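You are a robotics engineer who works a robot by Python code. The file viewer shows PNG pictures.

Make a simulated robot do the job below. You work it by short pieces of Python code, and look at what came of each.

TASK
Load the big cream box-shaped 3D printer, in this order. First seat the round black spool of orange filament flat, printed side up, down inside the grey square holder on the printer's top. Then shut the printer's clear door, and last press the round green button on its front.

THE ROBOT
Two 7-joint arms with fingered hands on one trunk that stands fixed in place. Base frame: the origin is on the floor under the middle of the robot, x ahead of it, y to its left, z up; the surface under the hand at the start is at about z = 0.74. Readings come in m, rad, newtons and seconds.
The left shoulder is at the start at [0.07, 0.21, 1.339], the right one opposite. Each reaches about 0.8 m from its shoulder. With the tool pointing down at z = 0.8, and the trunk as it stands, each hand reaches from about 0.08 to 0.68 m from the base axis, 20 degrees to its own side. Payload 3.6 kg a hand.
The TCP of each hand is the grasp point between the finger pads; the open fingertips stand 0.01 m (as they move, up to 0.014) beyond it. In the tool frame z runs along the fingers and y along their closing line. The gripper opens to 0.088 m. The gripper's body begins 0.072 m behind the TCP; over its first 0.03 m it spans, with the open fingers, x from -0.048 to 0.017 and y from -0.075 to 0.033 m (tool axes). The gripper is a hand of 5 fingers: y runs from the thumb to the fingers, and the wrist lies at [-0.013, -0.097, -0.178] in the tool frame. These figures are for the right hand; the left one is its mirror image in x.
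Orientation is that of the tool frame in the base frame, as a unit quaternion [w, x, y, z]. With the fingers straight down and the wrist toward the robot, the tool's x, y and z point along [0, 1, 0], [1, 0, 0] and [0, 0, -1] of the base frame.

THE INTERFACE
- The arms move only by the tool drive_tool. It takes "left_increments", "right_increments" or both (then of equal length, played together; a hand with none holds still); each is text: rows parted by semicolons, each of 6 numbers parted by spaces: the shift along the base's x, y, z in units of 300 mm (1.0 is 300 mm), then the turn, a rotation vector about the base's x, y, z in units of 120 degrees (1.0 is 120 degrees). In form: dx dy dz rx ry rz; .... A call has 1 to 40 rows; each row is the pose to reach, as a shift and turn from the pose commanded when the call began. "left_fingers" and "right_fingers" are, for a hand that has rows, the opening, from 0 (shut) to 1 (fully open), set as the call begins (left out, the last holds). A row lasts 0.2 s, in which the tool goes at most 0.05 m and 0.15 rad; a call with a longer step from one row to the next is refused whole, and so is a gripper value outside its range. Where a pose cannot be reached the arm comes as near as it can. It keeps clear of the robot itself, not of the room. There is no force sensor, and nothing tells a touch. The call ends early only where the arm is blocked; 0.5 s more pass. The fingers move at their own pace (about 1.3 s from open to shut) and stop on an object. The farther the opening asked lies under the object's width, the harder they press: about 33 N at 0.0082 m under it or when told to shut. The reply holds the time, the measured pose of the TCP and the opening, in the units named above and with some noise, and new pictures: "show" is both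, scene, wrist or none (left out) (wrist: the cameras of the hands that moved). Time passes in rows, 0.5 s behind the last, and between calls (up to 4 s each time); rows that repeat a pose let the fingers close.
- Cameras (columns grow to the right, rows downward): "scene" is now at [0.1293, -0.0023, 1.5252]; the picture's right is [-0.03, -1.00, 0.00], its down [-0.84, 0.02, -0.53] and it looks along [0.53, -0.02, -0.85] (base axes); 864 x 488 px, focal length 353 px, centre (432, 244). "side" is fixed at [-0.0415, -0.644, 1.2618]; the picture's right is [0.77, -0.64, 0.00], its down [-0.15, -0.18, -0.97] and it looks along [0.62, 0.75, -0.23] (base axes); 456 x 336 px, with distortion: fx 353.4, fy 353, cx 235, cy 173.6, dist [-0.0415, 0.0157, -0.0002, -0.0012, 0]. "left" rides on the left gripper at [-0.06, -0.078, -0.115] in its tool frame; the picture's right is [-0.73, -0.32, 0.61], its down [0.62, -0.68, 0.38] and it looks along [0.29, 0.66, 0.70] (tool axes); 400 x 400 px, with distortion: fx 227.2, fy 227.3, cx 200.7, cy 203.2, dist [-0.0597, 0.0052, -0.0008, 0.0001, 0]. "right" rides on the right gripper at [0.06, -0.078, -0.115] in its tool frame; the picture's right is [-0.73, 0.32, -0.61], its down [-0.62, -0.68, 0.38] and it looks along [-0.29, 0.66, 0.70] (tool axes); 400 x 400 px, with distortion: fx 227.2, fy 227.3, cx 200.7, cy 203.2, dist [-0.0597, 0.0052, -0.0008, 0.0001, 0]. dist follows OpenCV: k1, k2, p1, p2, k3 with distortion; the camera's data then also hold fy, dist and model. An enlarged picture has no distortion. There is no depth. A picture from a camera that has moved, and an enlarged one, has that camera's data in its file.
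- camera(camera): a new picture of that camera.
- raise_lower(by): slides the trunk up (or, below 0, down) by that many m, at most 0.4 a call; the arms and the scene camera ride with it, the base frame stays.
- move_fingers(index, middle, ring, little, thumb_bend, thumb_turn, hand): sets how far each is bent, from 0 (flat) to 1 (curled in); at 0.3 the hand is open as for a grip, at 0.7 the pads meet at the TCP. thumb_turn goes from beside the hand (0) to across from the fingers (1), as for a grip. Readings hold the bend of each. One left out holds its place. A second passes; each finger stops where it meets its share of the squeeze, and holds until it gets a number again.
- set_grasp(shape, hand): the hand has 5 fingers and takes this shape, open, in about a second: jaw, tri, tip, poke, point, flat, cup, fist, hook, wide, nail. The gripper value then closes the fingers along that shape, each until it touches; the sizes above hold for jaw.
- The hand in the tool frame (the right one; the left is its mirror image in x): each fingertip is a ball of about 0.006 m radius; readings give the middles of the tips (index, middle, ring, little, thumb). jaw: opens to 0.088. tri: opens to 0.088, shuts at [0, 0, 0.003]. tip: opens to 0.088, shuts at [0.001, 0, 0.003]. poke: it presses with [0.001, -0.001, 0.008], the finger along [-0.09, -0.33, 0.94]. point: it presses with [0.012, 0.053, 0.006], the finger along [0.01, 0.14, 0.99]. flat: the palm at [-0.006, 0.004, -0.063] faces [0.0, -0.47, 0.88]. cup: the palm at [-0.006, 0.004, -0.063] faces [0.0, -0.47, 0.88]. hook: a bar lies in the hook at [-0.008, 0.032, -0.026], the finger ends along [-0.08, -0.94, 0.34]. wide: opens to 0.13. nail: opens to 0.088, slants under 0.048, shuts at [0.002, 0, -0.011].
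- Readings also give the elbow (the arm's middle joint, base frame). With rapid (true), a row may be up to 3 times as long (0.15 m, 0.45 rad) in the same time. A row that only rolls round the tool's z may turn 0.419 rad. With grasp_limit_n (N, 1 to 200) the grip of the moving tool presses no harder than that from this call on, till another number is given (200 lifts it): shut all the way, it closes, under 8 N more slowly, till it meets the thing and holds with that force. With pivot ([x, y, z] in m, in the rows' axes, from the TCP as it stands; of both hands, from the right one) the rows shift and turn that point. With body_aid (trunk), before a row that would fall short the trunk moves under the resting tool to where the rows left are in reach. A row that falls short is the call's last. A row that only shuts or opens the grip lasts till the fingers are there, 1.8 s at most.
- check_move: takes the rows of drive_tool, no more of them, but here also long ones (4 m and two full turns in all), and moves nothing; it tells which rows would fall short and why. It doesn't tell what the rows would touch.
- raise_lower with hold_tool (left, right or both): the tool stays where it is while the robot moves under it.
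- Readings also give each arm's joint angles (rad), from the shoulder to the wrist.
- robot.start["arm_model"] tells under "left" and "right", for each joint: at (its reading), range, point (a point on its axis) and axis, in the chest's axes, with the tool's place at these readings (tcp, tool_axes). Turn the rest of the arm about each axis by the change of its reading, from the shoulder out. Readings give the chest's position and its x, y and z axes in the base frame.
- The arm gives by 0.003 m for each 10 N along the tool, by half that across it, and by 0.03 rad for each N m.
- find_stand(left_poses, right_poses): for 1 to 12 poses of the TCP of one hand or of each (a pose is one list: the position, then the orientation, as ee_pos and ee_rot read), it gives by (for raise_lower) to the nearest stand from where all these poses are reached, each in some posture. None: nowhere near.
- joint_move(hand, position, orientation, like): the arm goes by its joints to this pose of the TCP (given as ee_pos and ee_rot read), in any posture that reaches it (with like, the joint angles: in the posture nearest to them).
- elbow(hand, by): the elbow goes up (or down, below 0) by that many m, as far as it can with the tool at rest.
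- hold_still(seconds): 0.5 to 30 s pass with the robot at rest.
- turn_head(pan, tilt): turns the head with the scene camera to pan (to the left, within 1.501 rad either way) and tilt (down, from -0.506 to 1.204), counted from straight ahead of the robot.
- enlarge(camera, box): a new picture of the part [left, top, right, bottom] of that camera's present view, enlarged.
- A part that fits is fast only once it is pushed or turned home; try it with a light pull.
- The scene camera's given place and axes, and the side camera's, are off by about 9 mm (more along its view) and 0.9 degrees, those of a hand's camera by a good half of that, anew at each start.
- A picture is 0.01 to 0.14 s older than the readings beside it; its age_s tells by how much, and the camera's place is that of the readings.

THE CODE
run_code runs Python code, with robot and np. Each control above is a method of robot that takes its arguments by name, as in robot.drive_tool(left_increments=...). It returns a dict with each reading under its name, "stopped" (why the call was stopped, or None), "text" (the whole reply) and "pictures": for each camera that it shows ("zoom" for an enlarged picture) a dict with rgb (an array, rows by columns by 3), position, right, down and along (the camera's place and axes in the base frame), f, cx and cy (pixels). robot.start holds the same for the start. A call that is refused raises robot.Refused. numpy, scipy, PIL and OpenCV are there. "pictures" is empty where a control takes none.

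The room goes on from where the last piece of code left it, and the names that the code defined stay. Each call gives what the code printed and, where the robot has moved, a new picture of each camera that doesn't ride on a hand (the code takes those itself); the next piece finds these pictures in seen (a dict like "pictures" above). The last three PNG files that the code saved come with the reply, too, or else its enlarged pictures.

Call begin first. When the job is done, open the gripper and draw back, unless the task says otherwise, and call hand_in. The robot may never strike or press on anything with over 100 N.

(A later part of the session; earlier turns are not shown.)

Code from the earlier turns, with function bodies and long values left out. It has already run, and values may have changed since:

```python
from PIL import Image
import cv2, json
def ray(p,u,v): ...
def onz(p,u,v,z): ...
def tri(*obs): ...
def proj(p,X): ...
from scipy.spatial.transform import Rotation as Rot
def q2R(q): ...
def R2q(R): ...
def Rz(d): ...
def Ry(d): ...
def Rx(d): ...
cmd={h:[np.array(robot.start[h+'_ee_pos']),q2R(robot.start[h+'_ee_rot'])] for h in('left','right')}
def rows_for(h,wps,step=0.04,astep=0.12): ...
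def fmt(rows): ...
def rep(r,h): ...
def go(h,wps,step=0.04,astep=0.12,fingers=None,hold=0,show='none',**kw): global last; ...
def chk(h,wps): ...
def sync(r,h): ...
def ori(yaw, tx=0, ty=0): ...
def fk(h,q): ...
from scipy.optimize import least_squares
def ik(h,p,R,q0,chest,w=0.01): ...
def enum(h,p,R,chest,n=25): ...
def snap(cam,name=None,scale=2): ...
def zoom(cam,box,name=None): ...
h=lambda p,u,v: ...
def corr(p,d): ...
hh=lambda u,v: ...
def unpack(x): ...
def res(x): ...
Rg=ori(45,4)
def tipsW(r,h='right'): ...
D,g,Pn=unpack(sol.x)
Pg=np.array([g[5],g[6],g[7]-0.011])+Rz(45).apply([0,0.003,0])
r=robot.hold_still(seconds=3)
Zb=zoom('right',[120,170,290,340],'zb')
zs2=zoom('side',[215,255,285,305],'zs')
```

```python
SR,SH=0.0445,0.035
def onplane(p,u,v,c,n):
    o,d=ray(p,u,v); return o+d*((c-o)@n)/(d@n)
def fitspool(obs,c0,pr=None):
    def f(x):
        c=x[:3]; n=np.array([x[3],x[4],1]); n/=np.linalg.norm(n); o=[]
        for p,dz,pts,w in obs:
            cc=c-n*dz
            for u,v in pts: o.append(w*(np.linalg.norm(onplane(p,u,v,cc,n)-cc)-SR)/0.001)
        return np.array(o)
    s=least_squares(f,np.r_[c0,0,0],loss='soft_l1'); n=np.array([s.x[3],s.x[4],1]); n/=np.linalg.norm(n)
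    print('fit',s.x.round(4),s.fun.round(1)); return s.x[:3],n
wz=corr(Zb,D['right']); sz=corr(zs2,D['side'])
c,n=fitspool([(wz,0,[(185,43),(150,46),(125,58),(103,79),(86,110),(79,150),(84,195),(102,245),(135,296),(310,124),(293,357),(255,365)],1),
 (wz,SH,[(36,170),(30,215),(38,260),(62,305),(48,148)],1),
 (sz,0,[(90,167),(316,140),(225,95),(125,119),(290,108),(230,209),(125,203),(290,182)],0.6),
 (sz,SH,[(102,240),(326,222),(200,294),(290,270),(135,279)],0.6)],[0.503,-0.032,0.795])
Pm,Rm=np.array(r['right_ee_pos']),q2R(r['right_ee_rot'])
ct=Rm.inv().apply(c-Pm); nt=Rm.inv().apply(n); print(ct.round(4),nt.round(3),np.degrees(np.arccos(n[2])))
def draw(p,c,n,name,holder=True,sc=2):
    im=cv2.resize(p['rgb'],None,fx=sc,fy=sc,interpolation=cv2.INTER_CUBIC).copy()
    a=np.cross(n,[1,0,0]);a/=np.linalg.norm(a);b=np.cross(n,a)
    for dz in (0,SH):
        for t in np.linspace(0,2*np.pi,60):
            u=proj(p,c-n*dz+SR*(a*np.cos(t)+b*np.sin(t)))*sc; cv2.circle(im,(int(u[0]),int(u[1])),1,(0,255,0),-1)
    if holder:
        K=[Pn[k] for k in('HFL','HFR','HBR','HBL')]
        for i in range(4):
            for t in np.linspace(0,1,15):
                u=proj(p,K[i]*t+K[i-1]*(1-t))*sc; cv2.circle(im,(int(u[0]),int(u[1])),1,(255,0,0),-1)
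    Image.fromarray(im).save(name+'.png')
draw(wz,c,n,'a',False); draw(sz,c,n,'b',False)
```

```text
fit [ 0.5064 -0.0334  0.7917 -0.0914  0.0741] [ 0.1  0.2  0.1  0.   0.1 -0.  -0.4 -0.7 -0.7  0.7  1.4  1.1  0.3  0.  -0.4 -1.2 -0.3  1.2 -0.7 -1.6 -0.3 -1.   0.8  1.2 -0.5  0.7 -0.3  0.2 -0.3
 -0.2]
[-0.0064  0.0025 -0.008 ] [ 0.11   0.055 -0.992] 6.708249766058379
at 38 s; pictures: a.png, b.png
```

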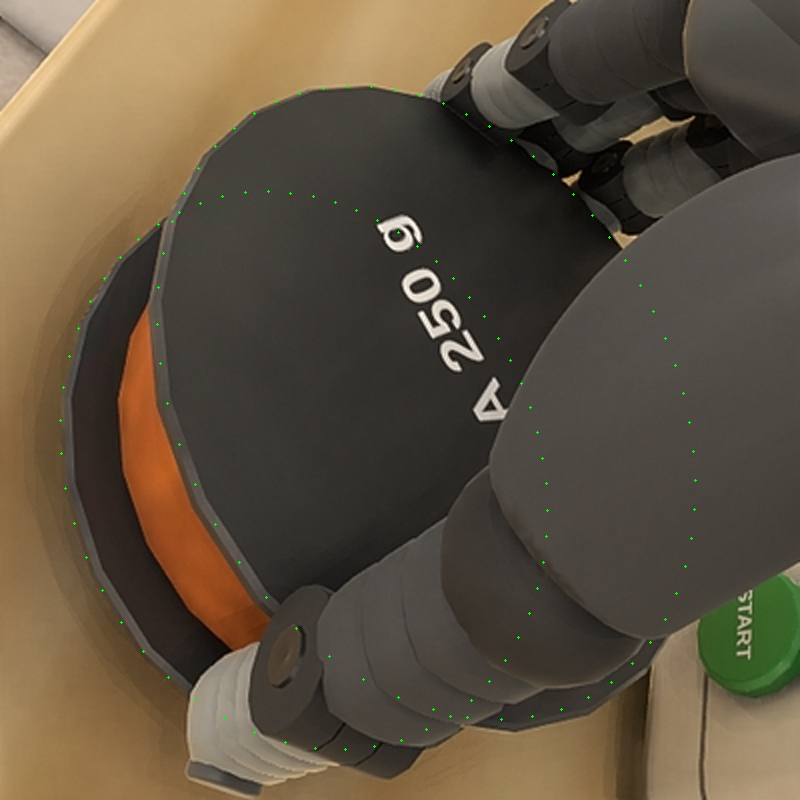

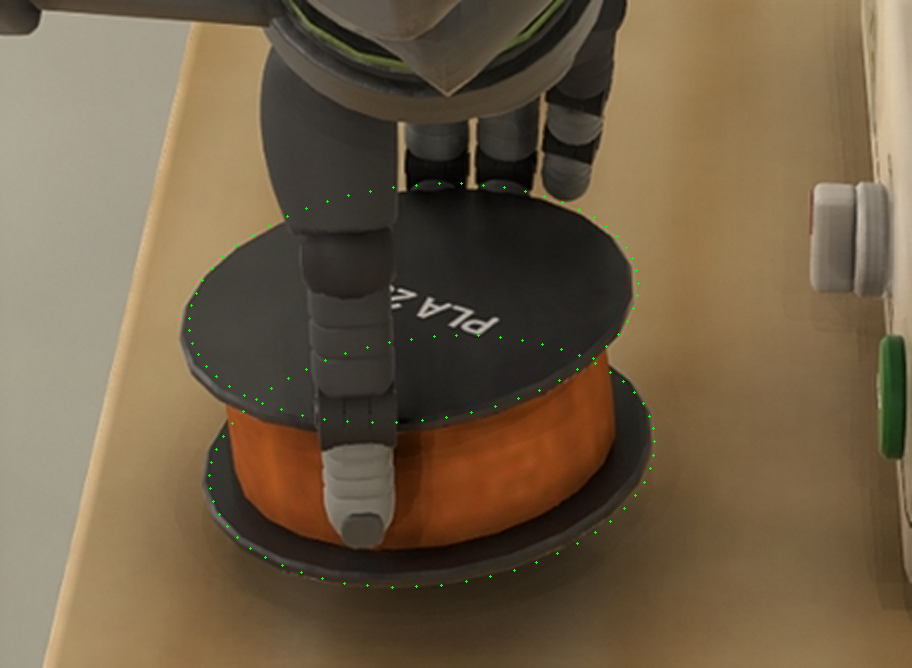

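```python
def level(R,nt):
    n=R.apply(nt); ax=np.cross(n,[0,0,1]); return Rot.from_rotvec(ax/np.linalg.norm(ax)*np.arccos(n[2]))*R
Rp=level(ori(10,4),nt); print(Rp.as_matrix().round(3))
HC=np.array([g[0],g[1],g[2]])
def tcp_for(ctop,R): return np.array(ctop)-R.apply(ct)
chk('right',[([0.495,-0.04,0.95],Rg),([0.49,-0.06,1.12],Rg),([0.56,-0.10,1.13],Rp),(tcp_for(HC+[0,0,0.07],Rp),Rp),(tcp_for(HC+[0,0,0.023],Rp),Rp)])
r=go('right',[([0.495,-0.04,0.95],Rg),([0.49,-0.06,1.12],Rg)],step=0.02,hold=1)
Zc=zoom('right',[120,170,290,340],'za')
```

```text
[[-0.172  0.984  0.036]
 [ 0.979  0.167  0.117]
 [ 0.11   0.055 -0.992]]
every row is in reach
right fingertips at the last pose, as now bent (base frame): [[0.788, -0.099, 1.066], [0.784, -0.114, 1.063], [0.786, -0.127, 1.064], [0.787, -0.142, 1.076], [0.691, -0.12, 1.061]]
right t 41.7 pos [0.4885, -0.0594, 1.1196] rot [0.016, 0.381, 0.924, 0.03] w 0.0792 stopped None
   joints [1.822, 0.806, -1.682, 2.059, 1.384, -0.925, 0.581] elbow [0.2981, -0.4102, 1.2935] chest [0.0027, 0.0001, 1.2372]
   err [-0.0015  0.0006 -0.0004] [-0.36 -0.19  0.17]
at 42 s; pictures: scene, side, za.png
```

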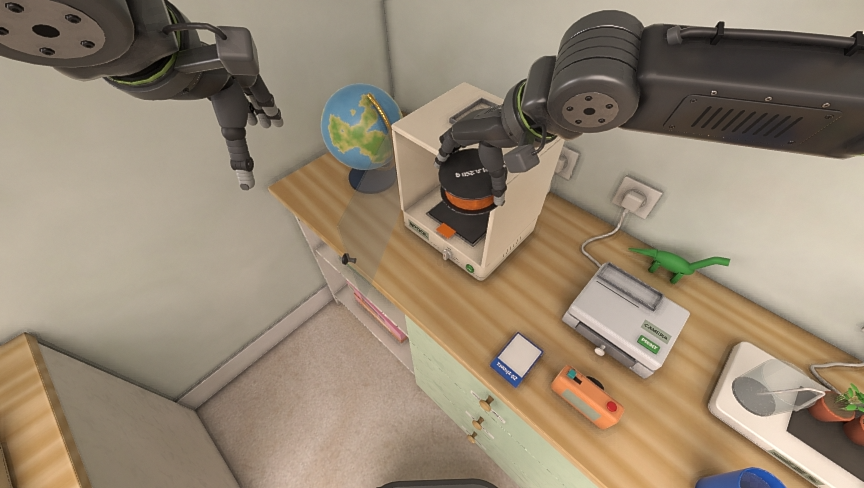

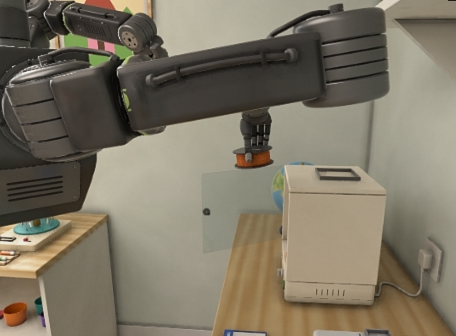

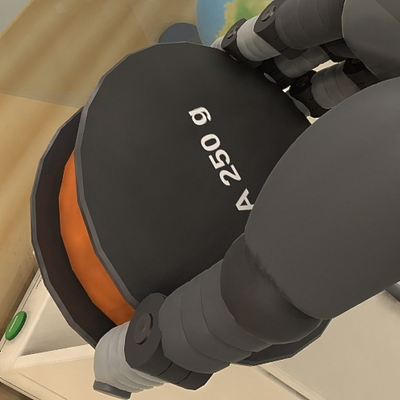

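```python
Rp=level(ori(5,4),nt)
r=go('right',[([0.56,-0.10,1.13],Rp),(tcp_for(HC+[0,0,0.075],Rp),Rp),(tcp_for(HC+[0,0,0.058],Rp),Rp)],step=0.02,astep=0.07,hold=2)
Pm,Rm=np.array(r['right_ee_pos']),q2R(r['right_ee_rot']); c=Pm+Rm.apply(ct); n=Rm.apply(nt); print(c,n)
Zw=zoom('right',[80,160,290,370]); Zs=zoom('side',[300,125,380,185]); Zh=zoom('scene',[420,60,550,150])
draw(corr(Zw,D['right']),c,n,'a'); draw(corr(Zs,D['side']),c,n,'b'); draw(corr(Zh,D['scene']),c,n,'c',sc=1)
```

```text
right t 47.1 pos [0.7413, -0.1113, 1.0975] rot [-0.02, 0.676, 0.734, 0.057] w 0.079 stopped None
   joints [1.655, 0.323, -1.632, 0.878, 1.377, -0.929, 0.597] elbow [0.3701, -0.278, 1.2612] chest [0.0038, 0.0009, 1.2388]
   err [ 0.0007  0.0006 -0.0024] [-0.17 -0.08 -0.08]
[ 0.74395812 -0.11837345  1.10490809] [-0.00145635  0.00296844  0.99999453]
at 47 s; pictures: scene, side, a.png, b.png, c.png
```

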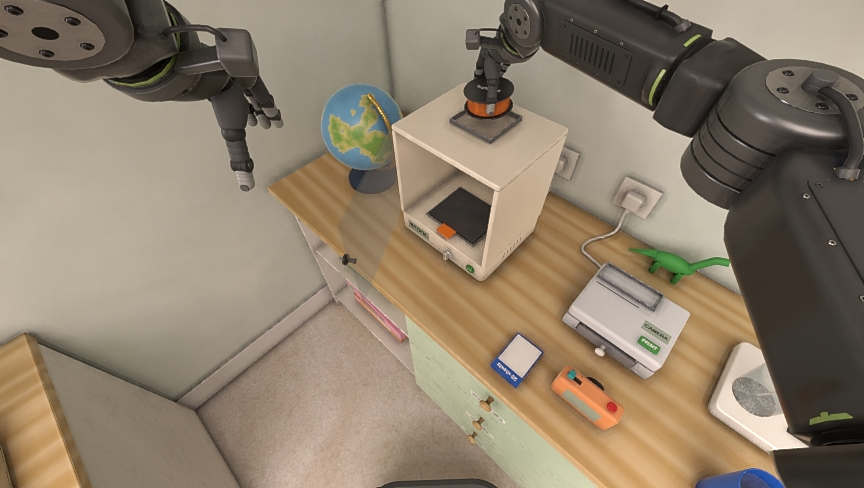

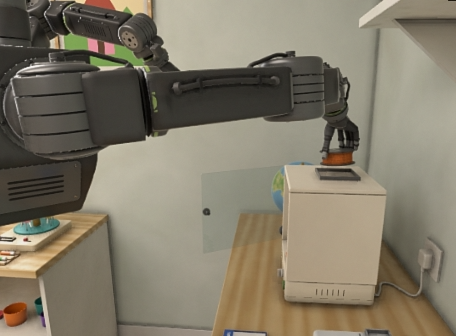

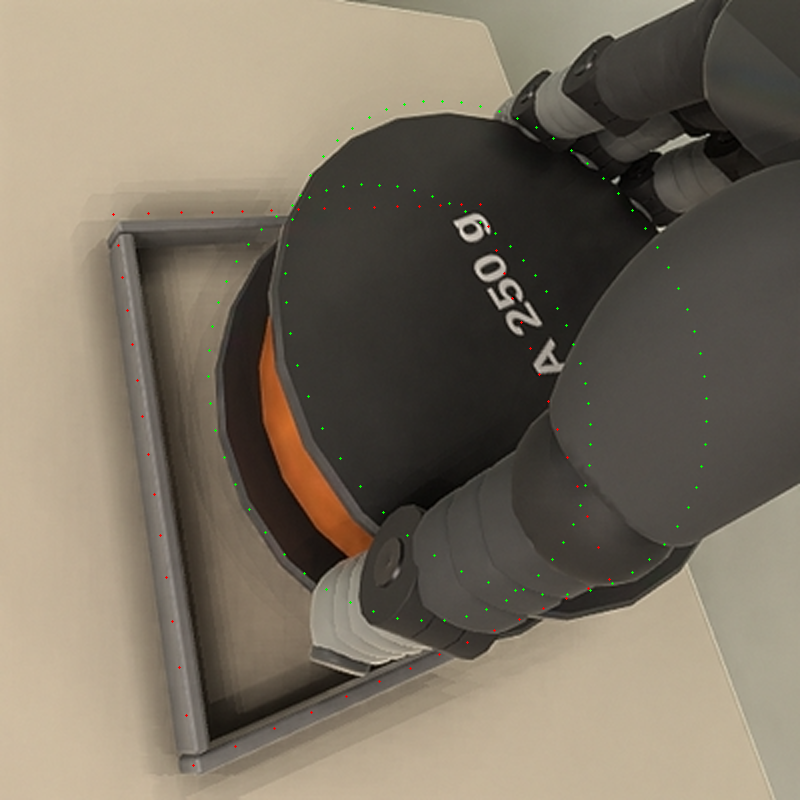

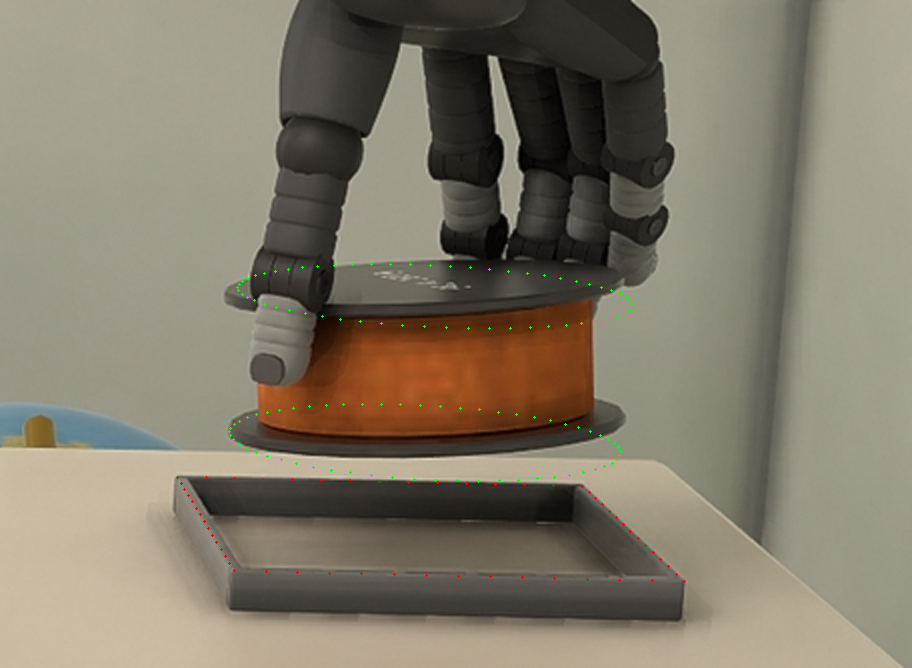

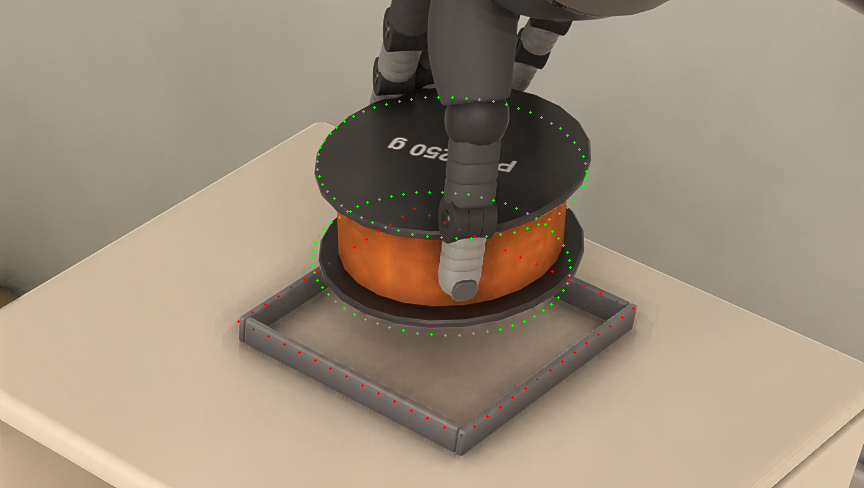

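```python
def joint_fit(views,c0,n0=(0,0)):
    # views: pic(corrected), holder corners {name:(u,v)}, top pts, bottom pts
    def parts(x):
        c=x[:3]; n=np.array([x[3],x[4],1]); n/=np.linalg.norm(n); s=x[5]
        K={k:HC+Rz(45).apply([a*s/2,b*s/2,0]) for k,(a,b) in dict(HFL=(1,1),HFR=(-1,1),HBR=(-1,-1),HBL=(1,-1)).items()}
        return c,n,K
    def f(x):
        c,n,K=parts(x); o=[(x[6]-0.0445)/0.001,(x[7]-0.035)/0.001]
        for i,(p,hc,top,bot) in enumerate(views):
            d=x[8+6*i:14+6*i]; q=corr(p,d); o+=list(d[:3]/0.002)+list(d[3:]/0.004)
            for k,uv in hc.items(): o+=list((proj(q,K[k])-uv)/1.5)
            a=np.cross(n,[1,0,0]);a/=np.linalg.norm(a);b=np.cross(n,a); t=np.linspace(0,2*np.pi,241)
            for pts,dz in((top,0),(bot,x[7])):
                if not pts: continue
                X=c-n*dz+x[6]*(np.outer(np.cos(t),a)+np.outer(np.sin(t),b))-q['position']
                U=np.c_[X@q['right']/(X@q['along'])*q['f']+q['cx'],X@q['down']/(X@q['along'])*q['f']+q['cy']]
                for uv in pts:
                    j=np.argmin(np.linalg.norm((U[1:]+U[:-1])/2-uv,axis=1)); e=U[j+1]-U[j]; w=np.array(uv)-U[j]
                    o.append((e[0]*w[1]-e[1]*w[0])/np.linalg.norm(e)/1.5)
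        return np.array(o)
    s=least_squares(f,np.r_[c0,n0,0.101,0.0445,0.035,np.zeros(6*len(views))],loss='soft_l1',x_scale=0.001)
    c,n,K=parts(s.x); print('top',(c-HC).round(4),'bottom',(c-n*s.x[7]-HC).round(4),'n',n.round(3),'size,r,h',s.x[5:8].round(4)); print(s.fun.round(1))
    return c,n,[corr(v[0],s.x[8+6*i:14+6*i]) for i,v in enumerate(views)]
H=lambda *P:[(u/2,v/2) for u,v in P]
views=[(corr(Zw,D['right']),{'HFL':(111/2,222/2),'HFR':(190/2,770/2)},H((445,111),(390,118),(345,143),(310,178),(288,230),(282,300),(297,390),(335,475),(630,607),(680,573)),H((215,400),(222,330),(232,485),(280,555))),
(corr(Zs,D['side']),{'HFL':(175/2,478/2),'HFR':(230/2,572/2),'HBR':(685/2,581/2),'HBL':(584/2,484/2)},H((224,291),(430,260),(560,261),(420,305),(540,297)),H((230,434),(626,419),(400,457),(520,450),(300,453))),
(corr(Zh,D['scene']),{'HFL':(239,319),'HFR':(459,430),'HBR':(636,305)},[(315,167),(591,155),(350,113),(555,104),(410,93),(420,231),(540,211),(345,207)],[(319,258),(583,247),(440,327),(370,313),(535,303)])]
c,n,qs=joint_fit(views,c,(0,0.1))
for q_,nm,sc in zip(qs,'abc',(2,2,1)): draw(q_,c,n,nm,sc=sc)
```

```text
top [-0.0017  0.0006  0.0591] bottom [-0.0015 -0.0022  0.025 ] n [-0.006  0.082  0.997] size,r,h [0.0998 0.0449 0.0342]
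[ 0.4 -0.8 -0.2 -0.5 -0.2  0.2  0.4 -0.4  1.  -1.   1.1  0.7 -0.4  0.1 -0.1  0.4 -0.3 -1.4 -1.   0.1  0.5 -0.   0.3  0.3  0.8 -1.3  0.3 -0.1  0.3
  0.2 -0.   1.  -0.2 -0.   0.5 -0.1 -0.4 -0.  -0.9  0.4  1.4 -0.2  0.3  0.  -0.3  0.4  0.4  0.2 -0.5  0.6  0.3  0.5 -0.3 -0.1 -0.2  0.3 -0.9 -0.6
  1.1  1.7 -1.4  0.   0.7  0.   0.8 -0.2 -1.6  0.5  0.2 -0.4  0.   0.1  0.6 -0.4 -1.6]
at 47 s; pictures: a.png, b.png, c.png
```

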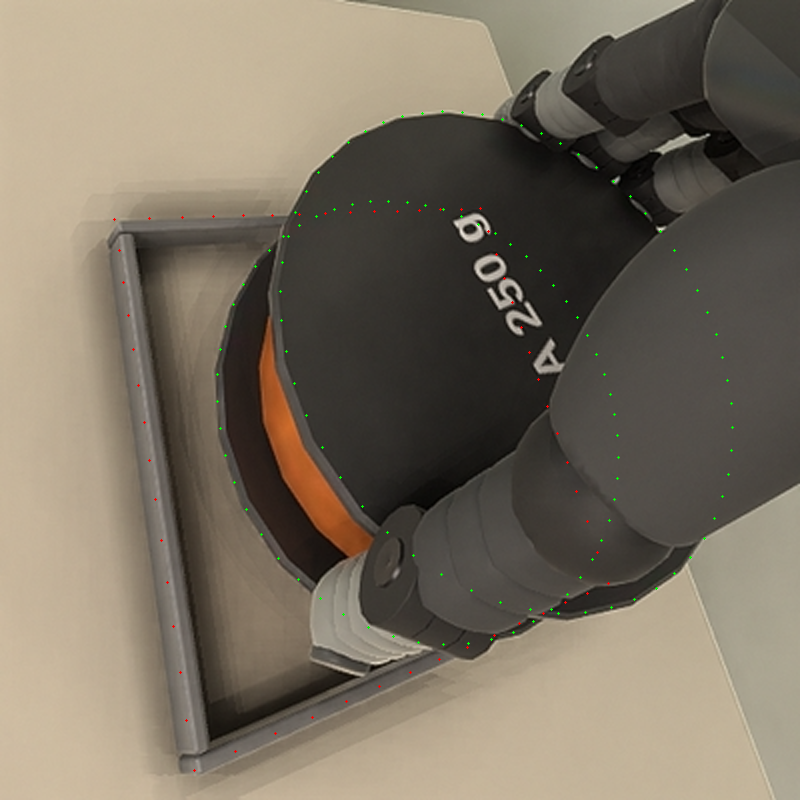

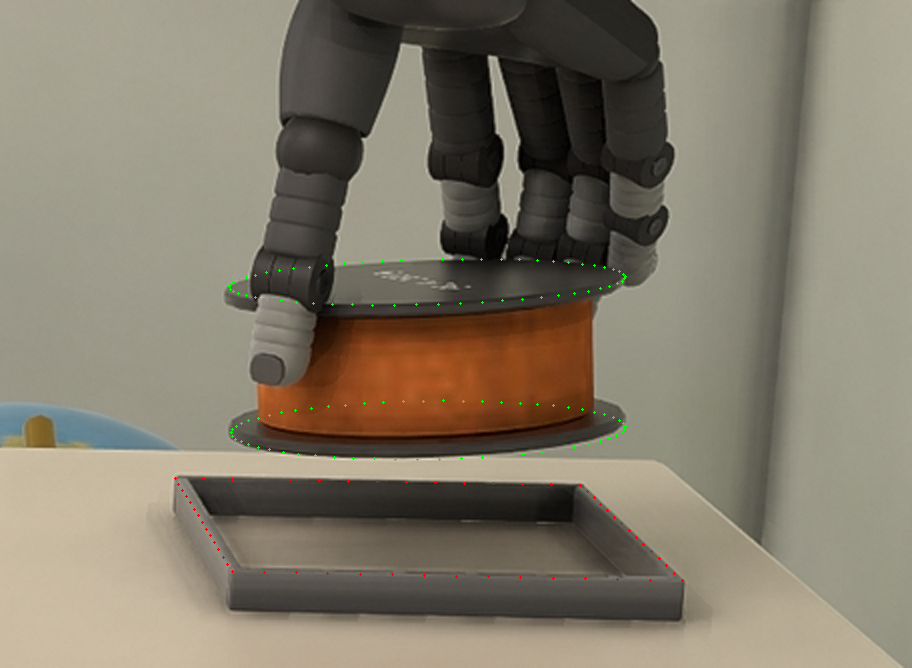

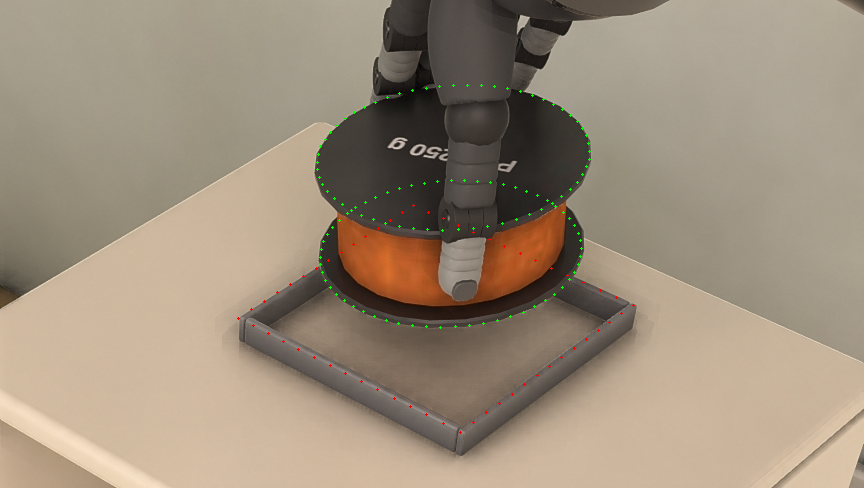

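```python
def look(cp=None):
    global Zw,Zs,Zh
    Zw=zoom('right',[70,150,290,370]); Zs=zoom('side',[305,140,373,190]); Zh=zoom('scene',[435,75,540,150])
    for p,nm,sc in((Zw,'a',2),(Zs,'b',2),(Zh,'c',1)):
        Image.fromarray(cv2.resize(p['rgb'],None,fx=sc,fy=sc,interpolation=cv2.INTER_CUBIC)).save(nm+'.png')
r=go('right',[(cmd['right'][0]+[0.0015,0.002,-0.019],Rp)],step=0.005,hold=2)
look()
```

```text
right t 48.4 pos [0.7421, -0.1117, 1.0795] rot [-0.02, 0.676, 0.734, 0.057] w 0.079 stopped None
   joints [1.63, 0.318, -1.663, 0.871, 1.377, -0.885, 0.609] elbow [0.3704, -0.278, 1.2548] chest [0.0035, 0.0017, 1.2415]
   err [ 0.     -0.0018 -0.0014] [-0.17 -0.08 -0.08]
at 48 s; pictures: scene, side, a.png, b.png, c.png
```

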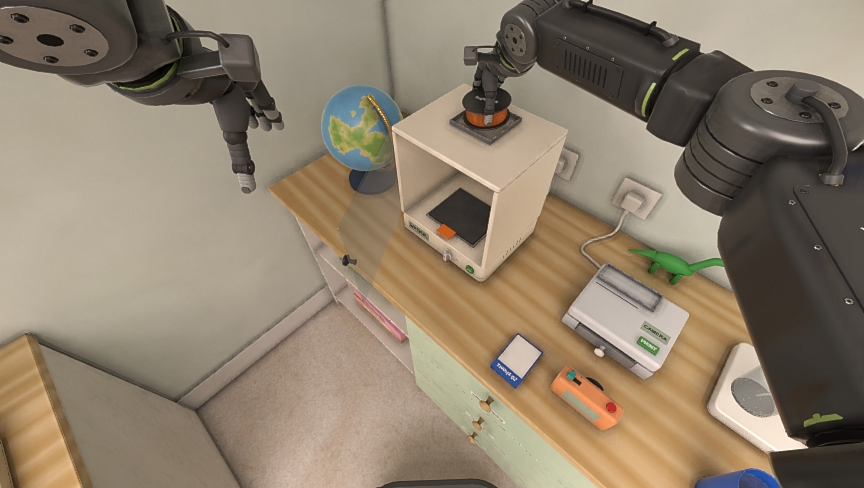

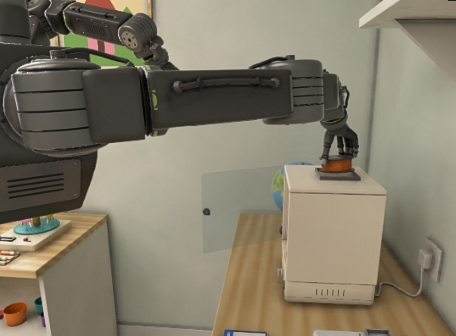

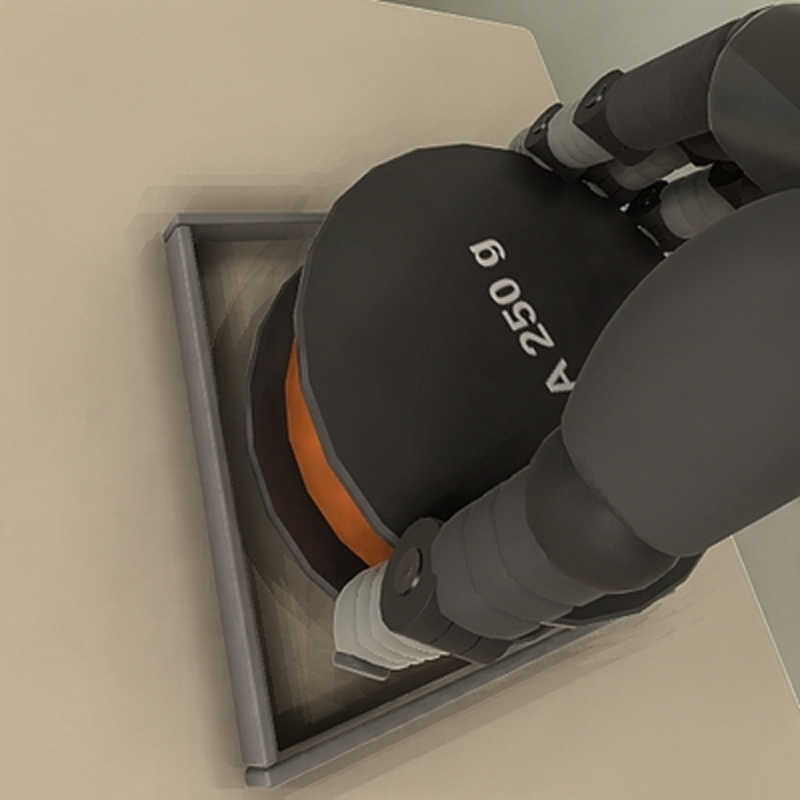

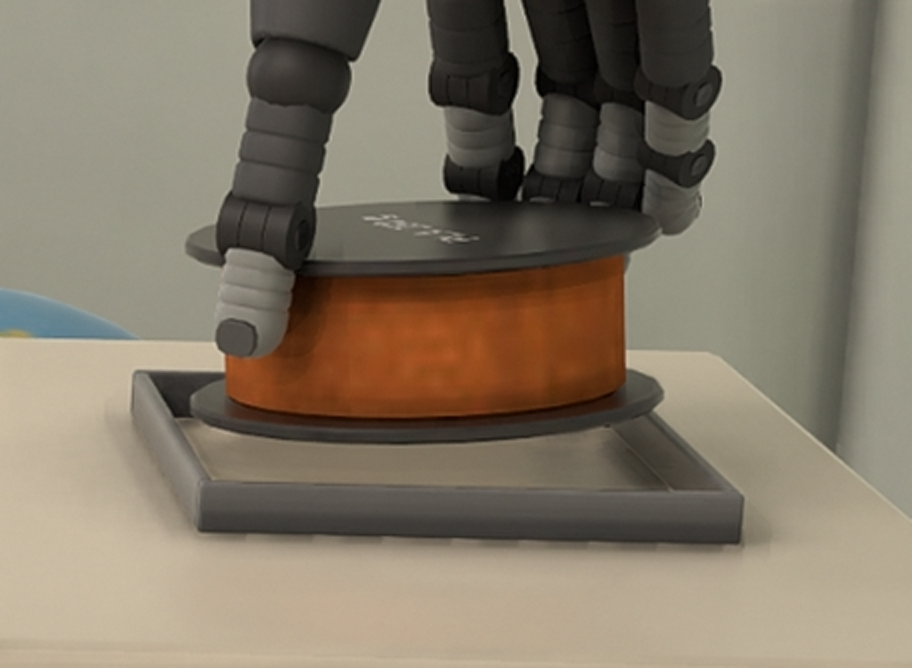

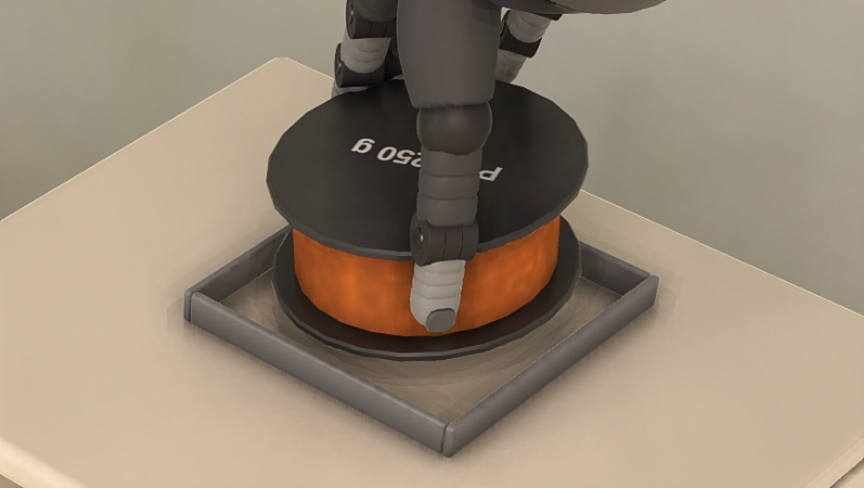

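```python
views=[(corr(Zw,D['right']),{'HFL':(168/2,214/2),'HFR':(256/2,784/2)},H((462,144),(410,151),(367,173),(333,208),(312,255),(306,322),(320,408),(357,490),(640,612),(687,580)),H((245,420),(251,355),(261,500),(306,568))),
(corr(Zs,D['side']),{'HFL':(133/2,371/2),'HFR':(198/2,481/2),'HBR':(745/2,492/2)},H((185,242),(430,200),(580,203),(420,262),(560,254)),H((190,410),(664,398),(400,443),(540,434),(270,436))),
(corr(Zh,D['scene']),{'HFL':(183,290),'HFR':(448,427),'HBR':(659,277)},[(266,175),(588,158),(305,112),(548,98),(390,250),(530,226),(300,222)],[(272,277),(582,265),(410,361),(330,342),(525,331)])]
c,n,qs=joint_fit(views,c-[0,0,0.018],(0,0.08))
for q_,nm,sc in zip(qs,'abc',(2,2,1)): draw(q_,c,n,nm,sc=sc)
```

```text
top [-0.0005  0.0021  0.0398] bottom [-0.0002 -0.001   0.0056] n [-0.007  0.09   0.996] size,r,h [0.0999 0.045  0.0343]
[ 0.5 -0.7  0.4 -0.4 -0.1  0.2  0.3 -0.5  1.8 -0.7  3.4  0.7 -0.4 -0.   0.1  0.3 -0.2 -1.3 -1.   0.1  0.4  0.2  0.  -0.   0.7 -0.7  0.2  0.1  0.1
  0.1  0.1  0.8 -0.8 -0.3  0.3  0.6 -0.9  0.6  1.1  0.2  0.3  0.   0.4  0.4 -0.1  0.3 -0.5  0.4  0.3  0.6  0.  -0.2 -0.1 -0.3 -0.5  0.   0.6  0.9
 -1.3 -1.   1.1 -0.4 -0.2 -0.3 -0.1  0.1 -0.   0.2  1.   1.3 -0.8 -1.7]
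at 48 s; pictures: a.png, b.png, c.png
```

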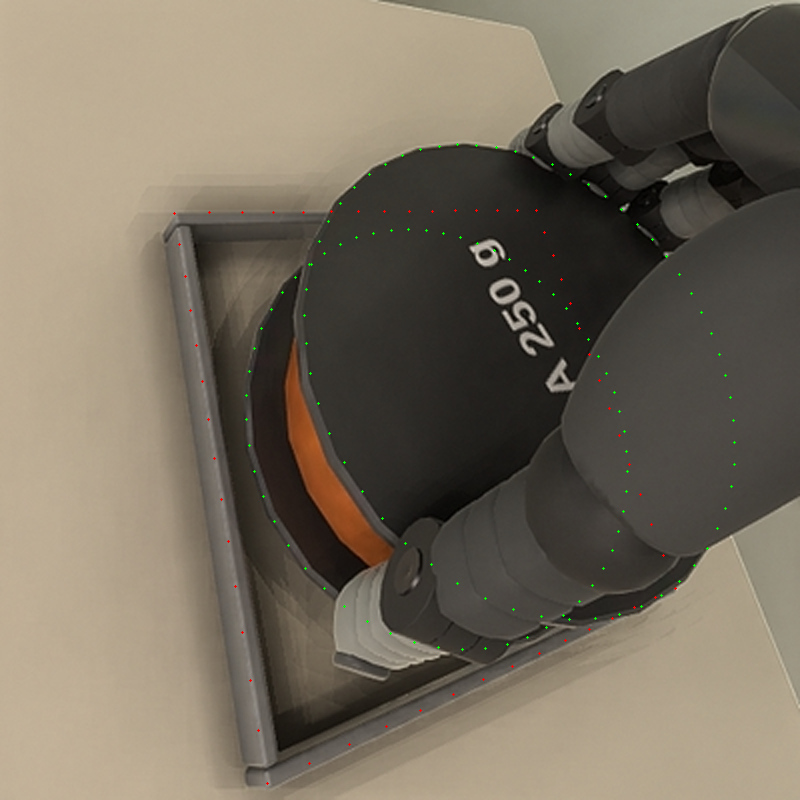

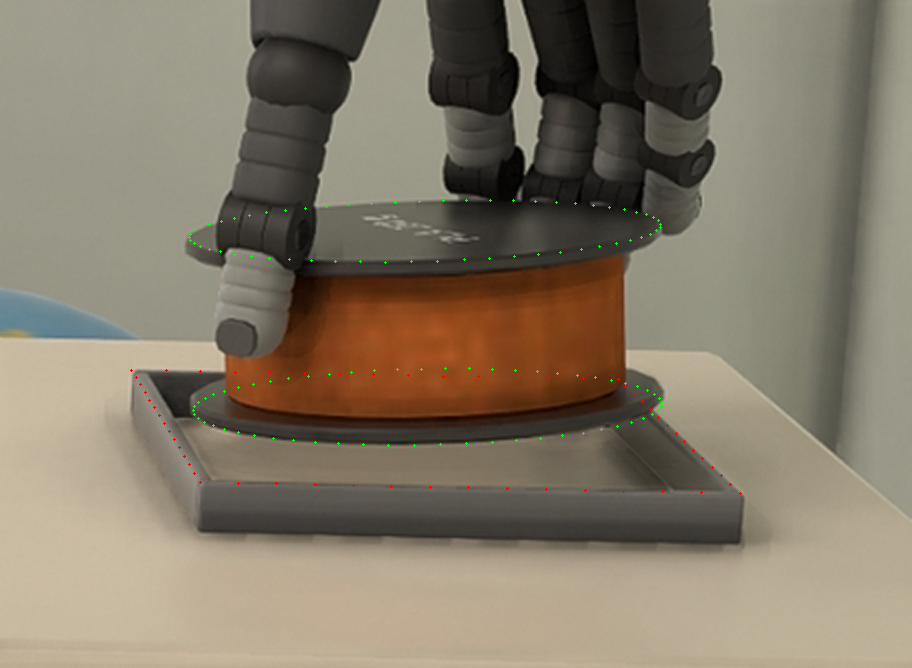

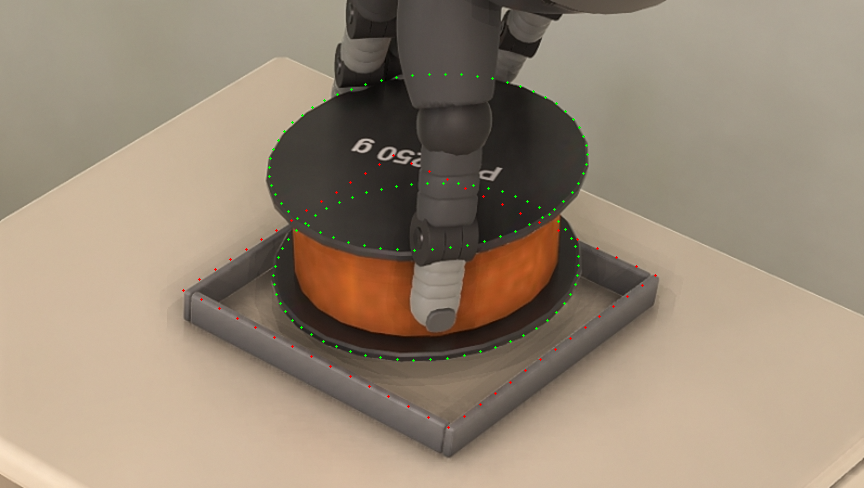

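```python
r=go('right',[(cmd['right'][0]+[0.0,0.0007,-0.003],Rp),(cmd['right'][0]+[0.0,0.0007,-0.011],Rp)],step=0.002,hold=2)
look()
```

```text
right t 50.5 pos [0.7421, -0.1093, 1.0699] rot [-0.02, 0.676, 0.734, 0.057] w 0.079 stopped None
   joints [1.611, 0.314, -1.665, 0.869, 1.363, -0.867, 0.614] elbow [0.3701, -0.2795, 1.2496] chest [0.0035, 0.0017, 1.2415]
   err [ 0.     -0.0001 -0.    ] [-0.17 -0.08 -0.08]
at 51 s; pictures: scene, side, a.png, b.png, c.png
```

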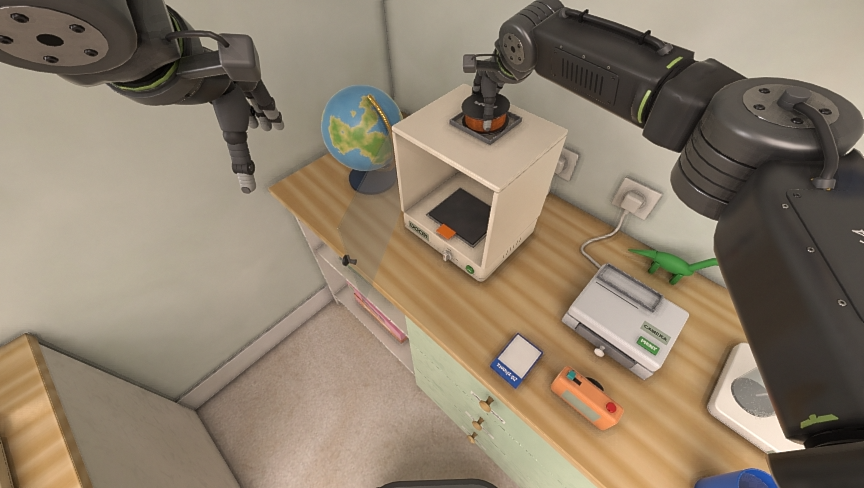

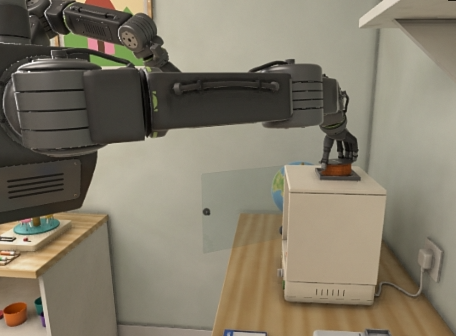

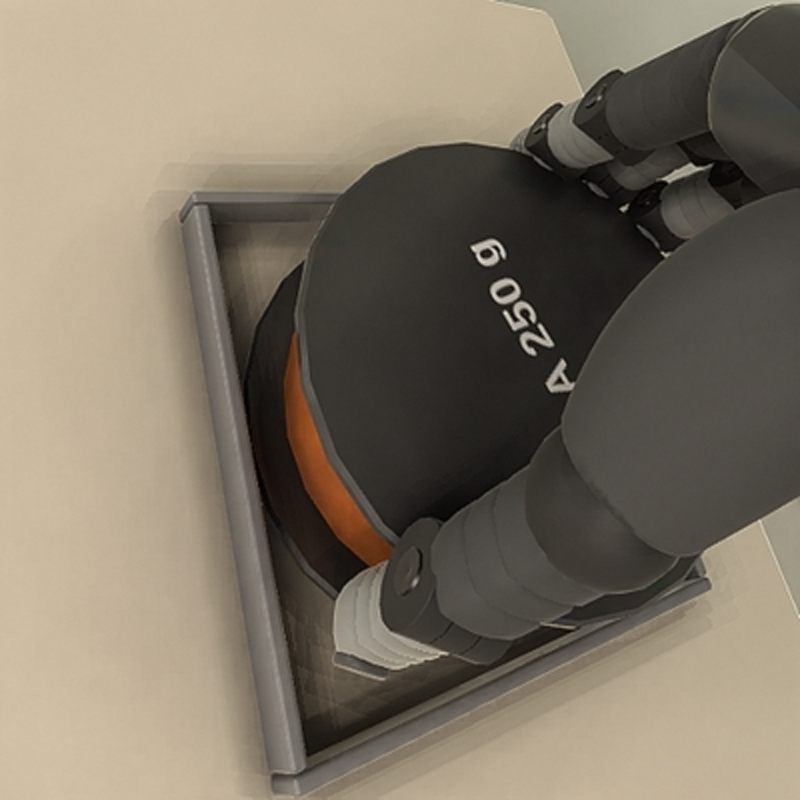

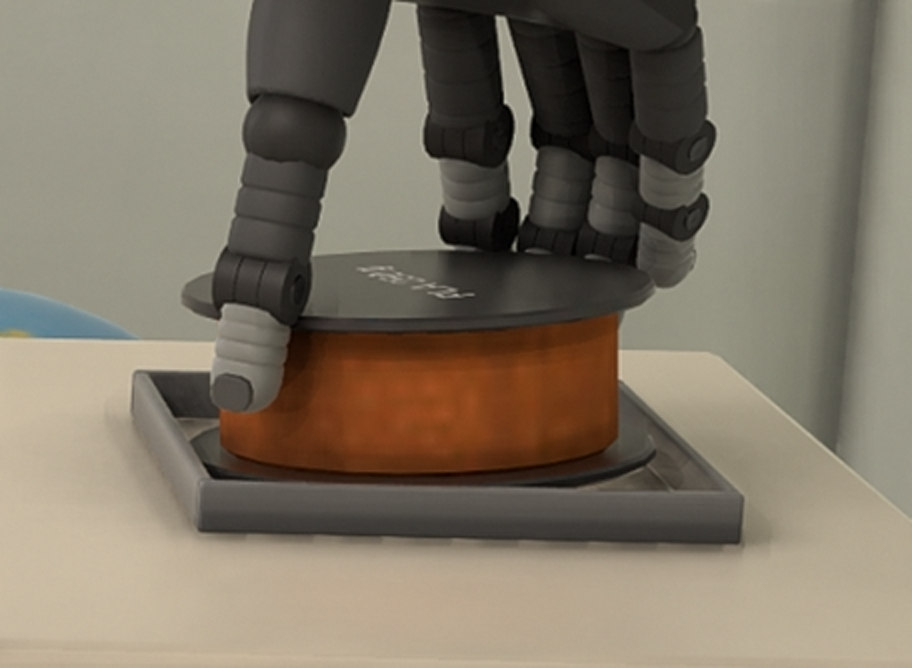

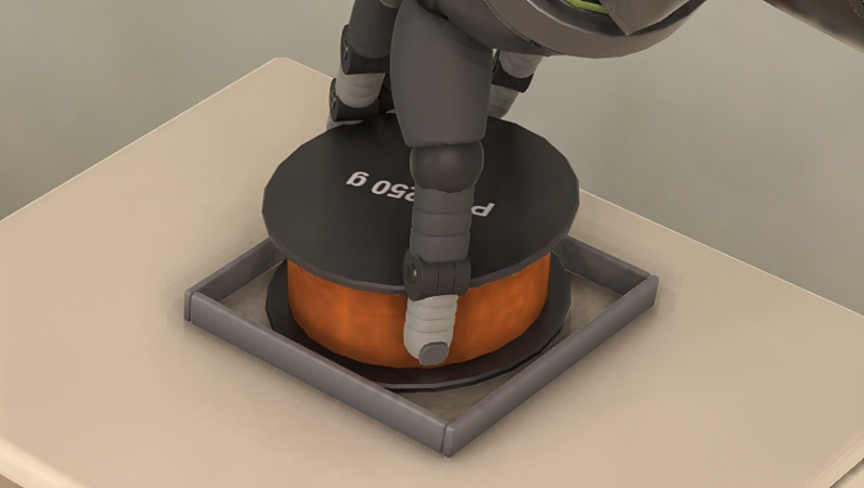

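```python
r=go('right',[(cmd['right'][0]+[0.0003,-0.003,-0.0065],Rp)],step=0.0015,hold=2)
look()
```

```text
right t 52.0 pos [0.7406, -0.1108, 1.0652] rot [-0.021, 0.677, 0.734, 0.058] w 0.0789 stopped None
   joints [1.602, 0.319, -1.663, 0.867, 1.361, -0.862, 0.611] elbow [0.3722, -0.2808, 1.2512] chest [0.0032, 0.0005, 1.24]
   err [-0.0018  0.0014  0.0018] [-0.01 -0.07 -0.16]
at 52 s; pictures: scene, side, a.png, b.png, c.png
```

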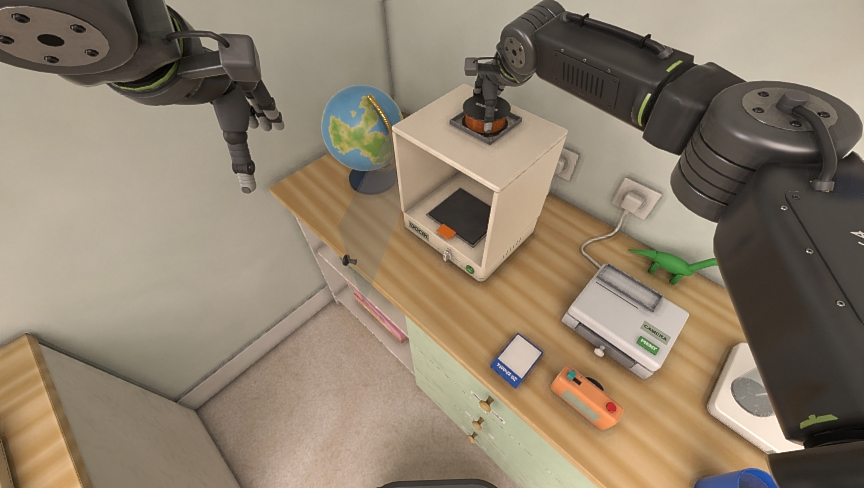

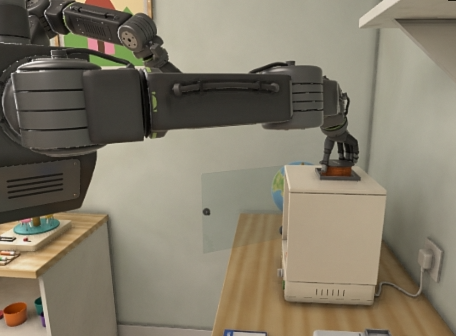

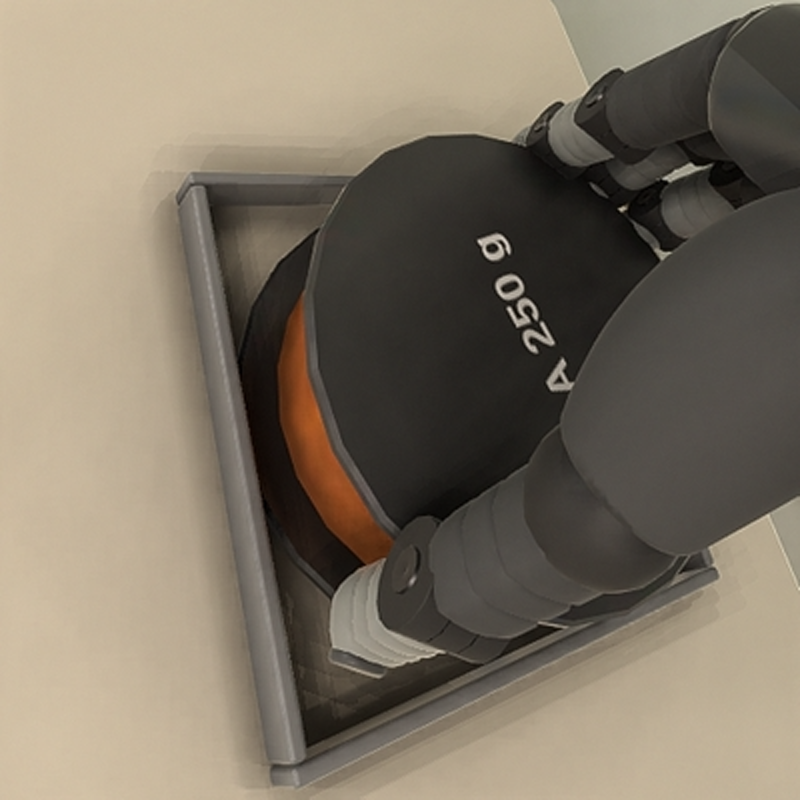

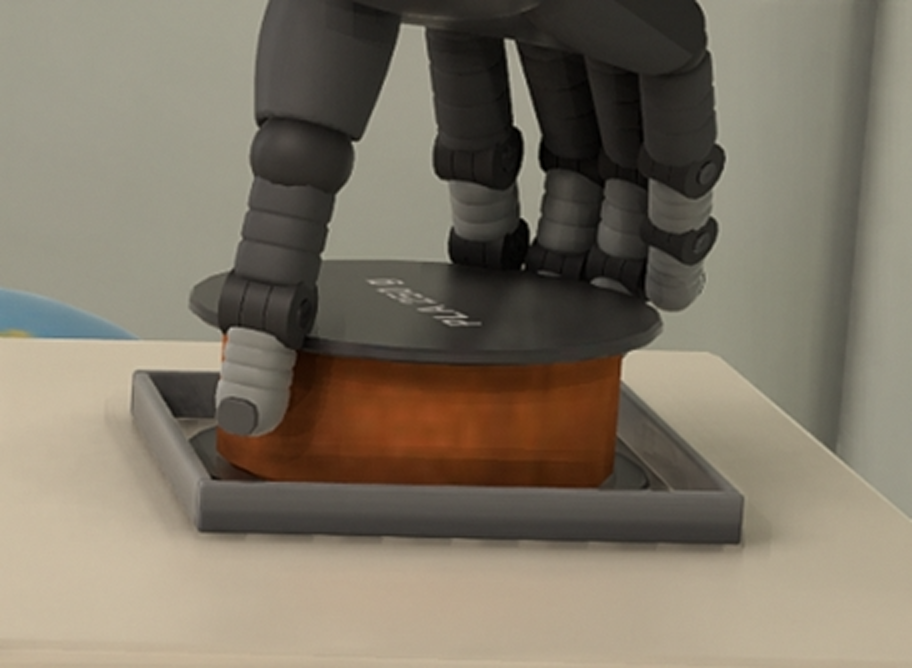

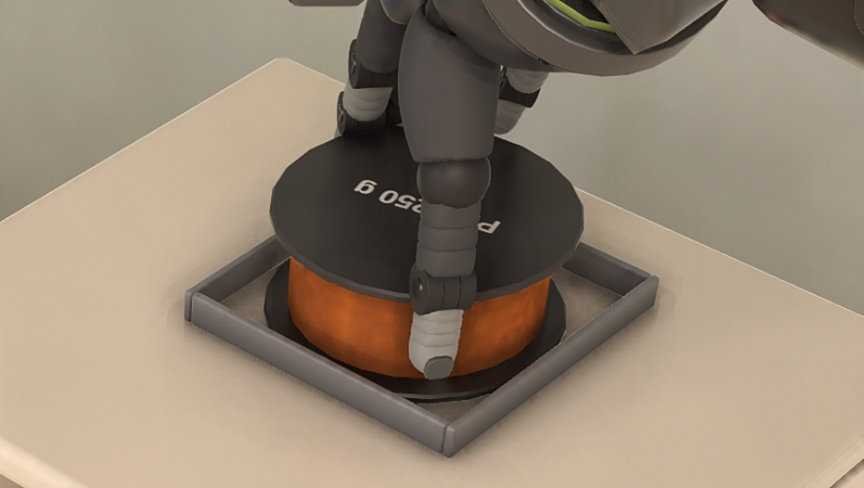

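```python
r=go('right',[(cmd['right'][0],Rp)],fingers=0.9,hold=4); print(r['right_fingertips'])
r=go('right',[(cmd['right'][0]+[0,0,0.06],Rp)],step=0.01,hold=1)
Zw=zoom('right',[60,170,280,390],'a'); Zs=zoom('side',[305,140,373,190],'b'); Zh=zoom('scene',[435,75,540,150],'c')
```

```text
right t 54.6 pos [0.7418, -0.1116, 1.0639] rot [-0.02, 0.676, 0.734, 0.057] w 0.1177 stopped None
   joints [1.599, 0.316, -1.663, 0.862, 1.36, -0.859, 0.609] elbow [0.3712, -0.2767, 1.2499] chest [0.0033, 0.0004, 1.2399]
   err [-0.0006  0.0006  0.0005] [-0.17 -0.08 -0.08]
[[0.0052, 0.0633, -0.0075], [-0.0104, 0.065, -0.0069], [-0.023, 0.0645, -0.0088], [-0.0376, 0.0607, -0.0277], [-0.0002, -0.0647, -0.0067]]
right t 56.7 pos [0.7422, -0.1133, 1.1237] rot [-0.02, 0.676, 0.734, 0.057] w 0.1177 stopped None
   joints [1.679, 0.305, -1.602, 0.833, 1.396, -0.967, 0.552] elbow [0.3713, -0.273, 1.2709] chest [0.0034, 0.0004, 1.2399]
   err [-0.0002 -0.0011  0.0003] [-0.17 -0.08 -0.08]
at 57 s; pictures: scene, side, a.png, b.png, c.png
```

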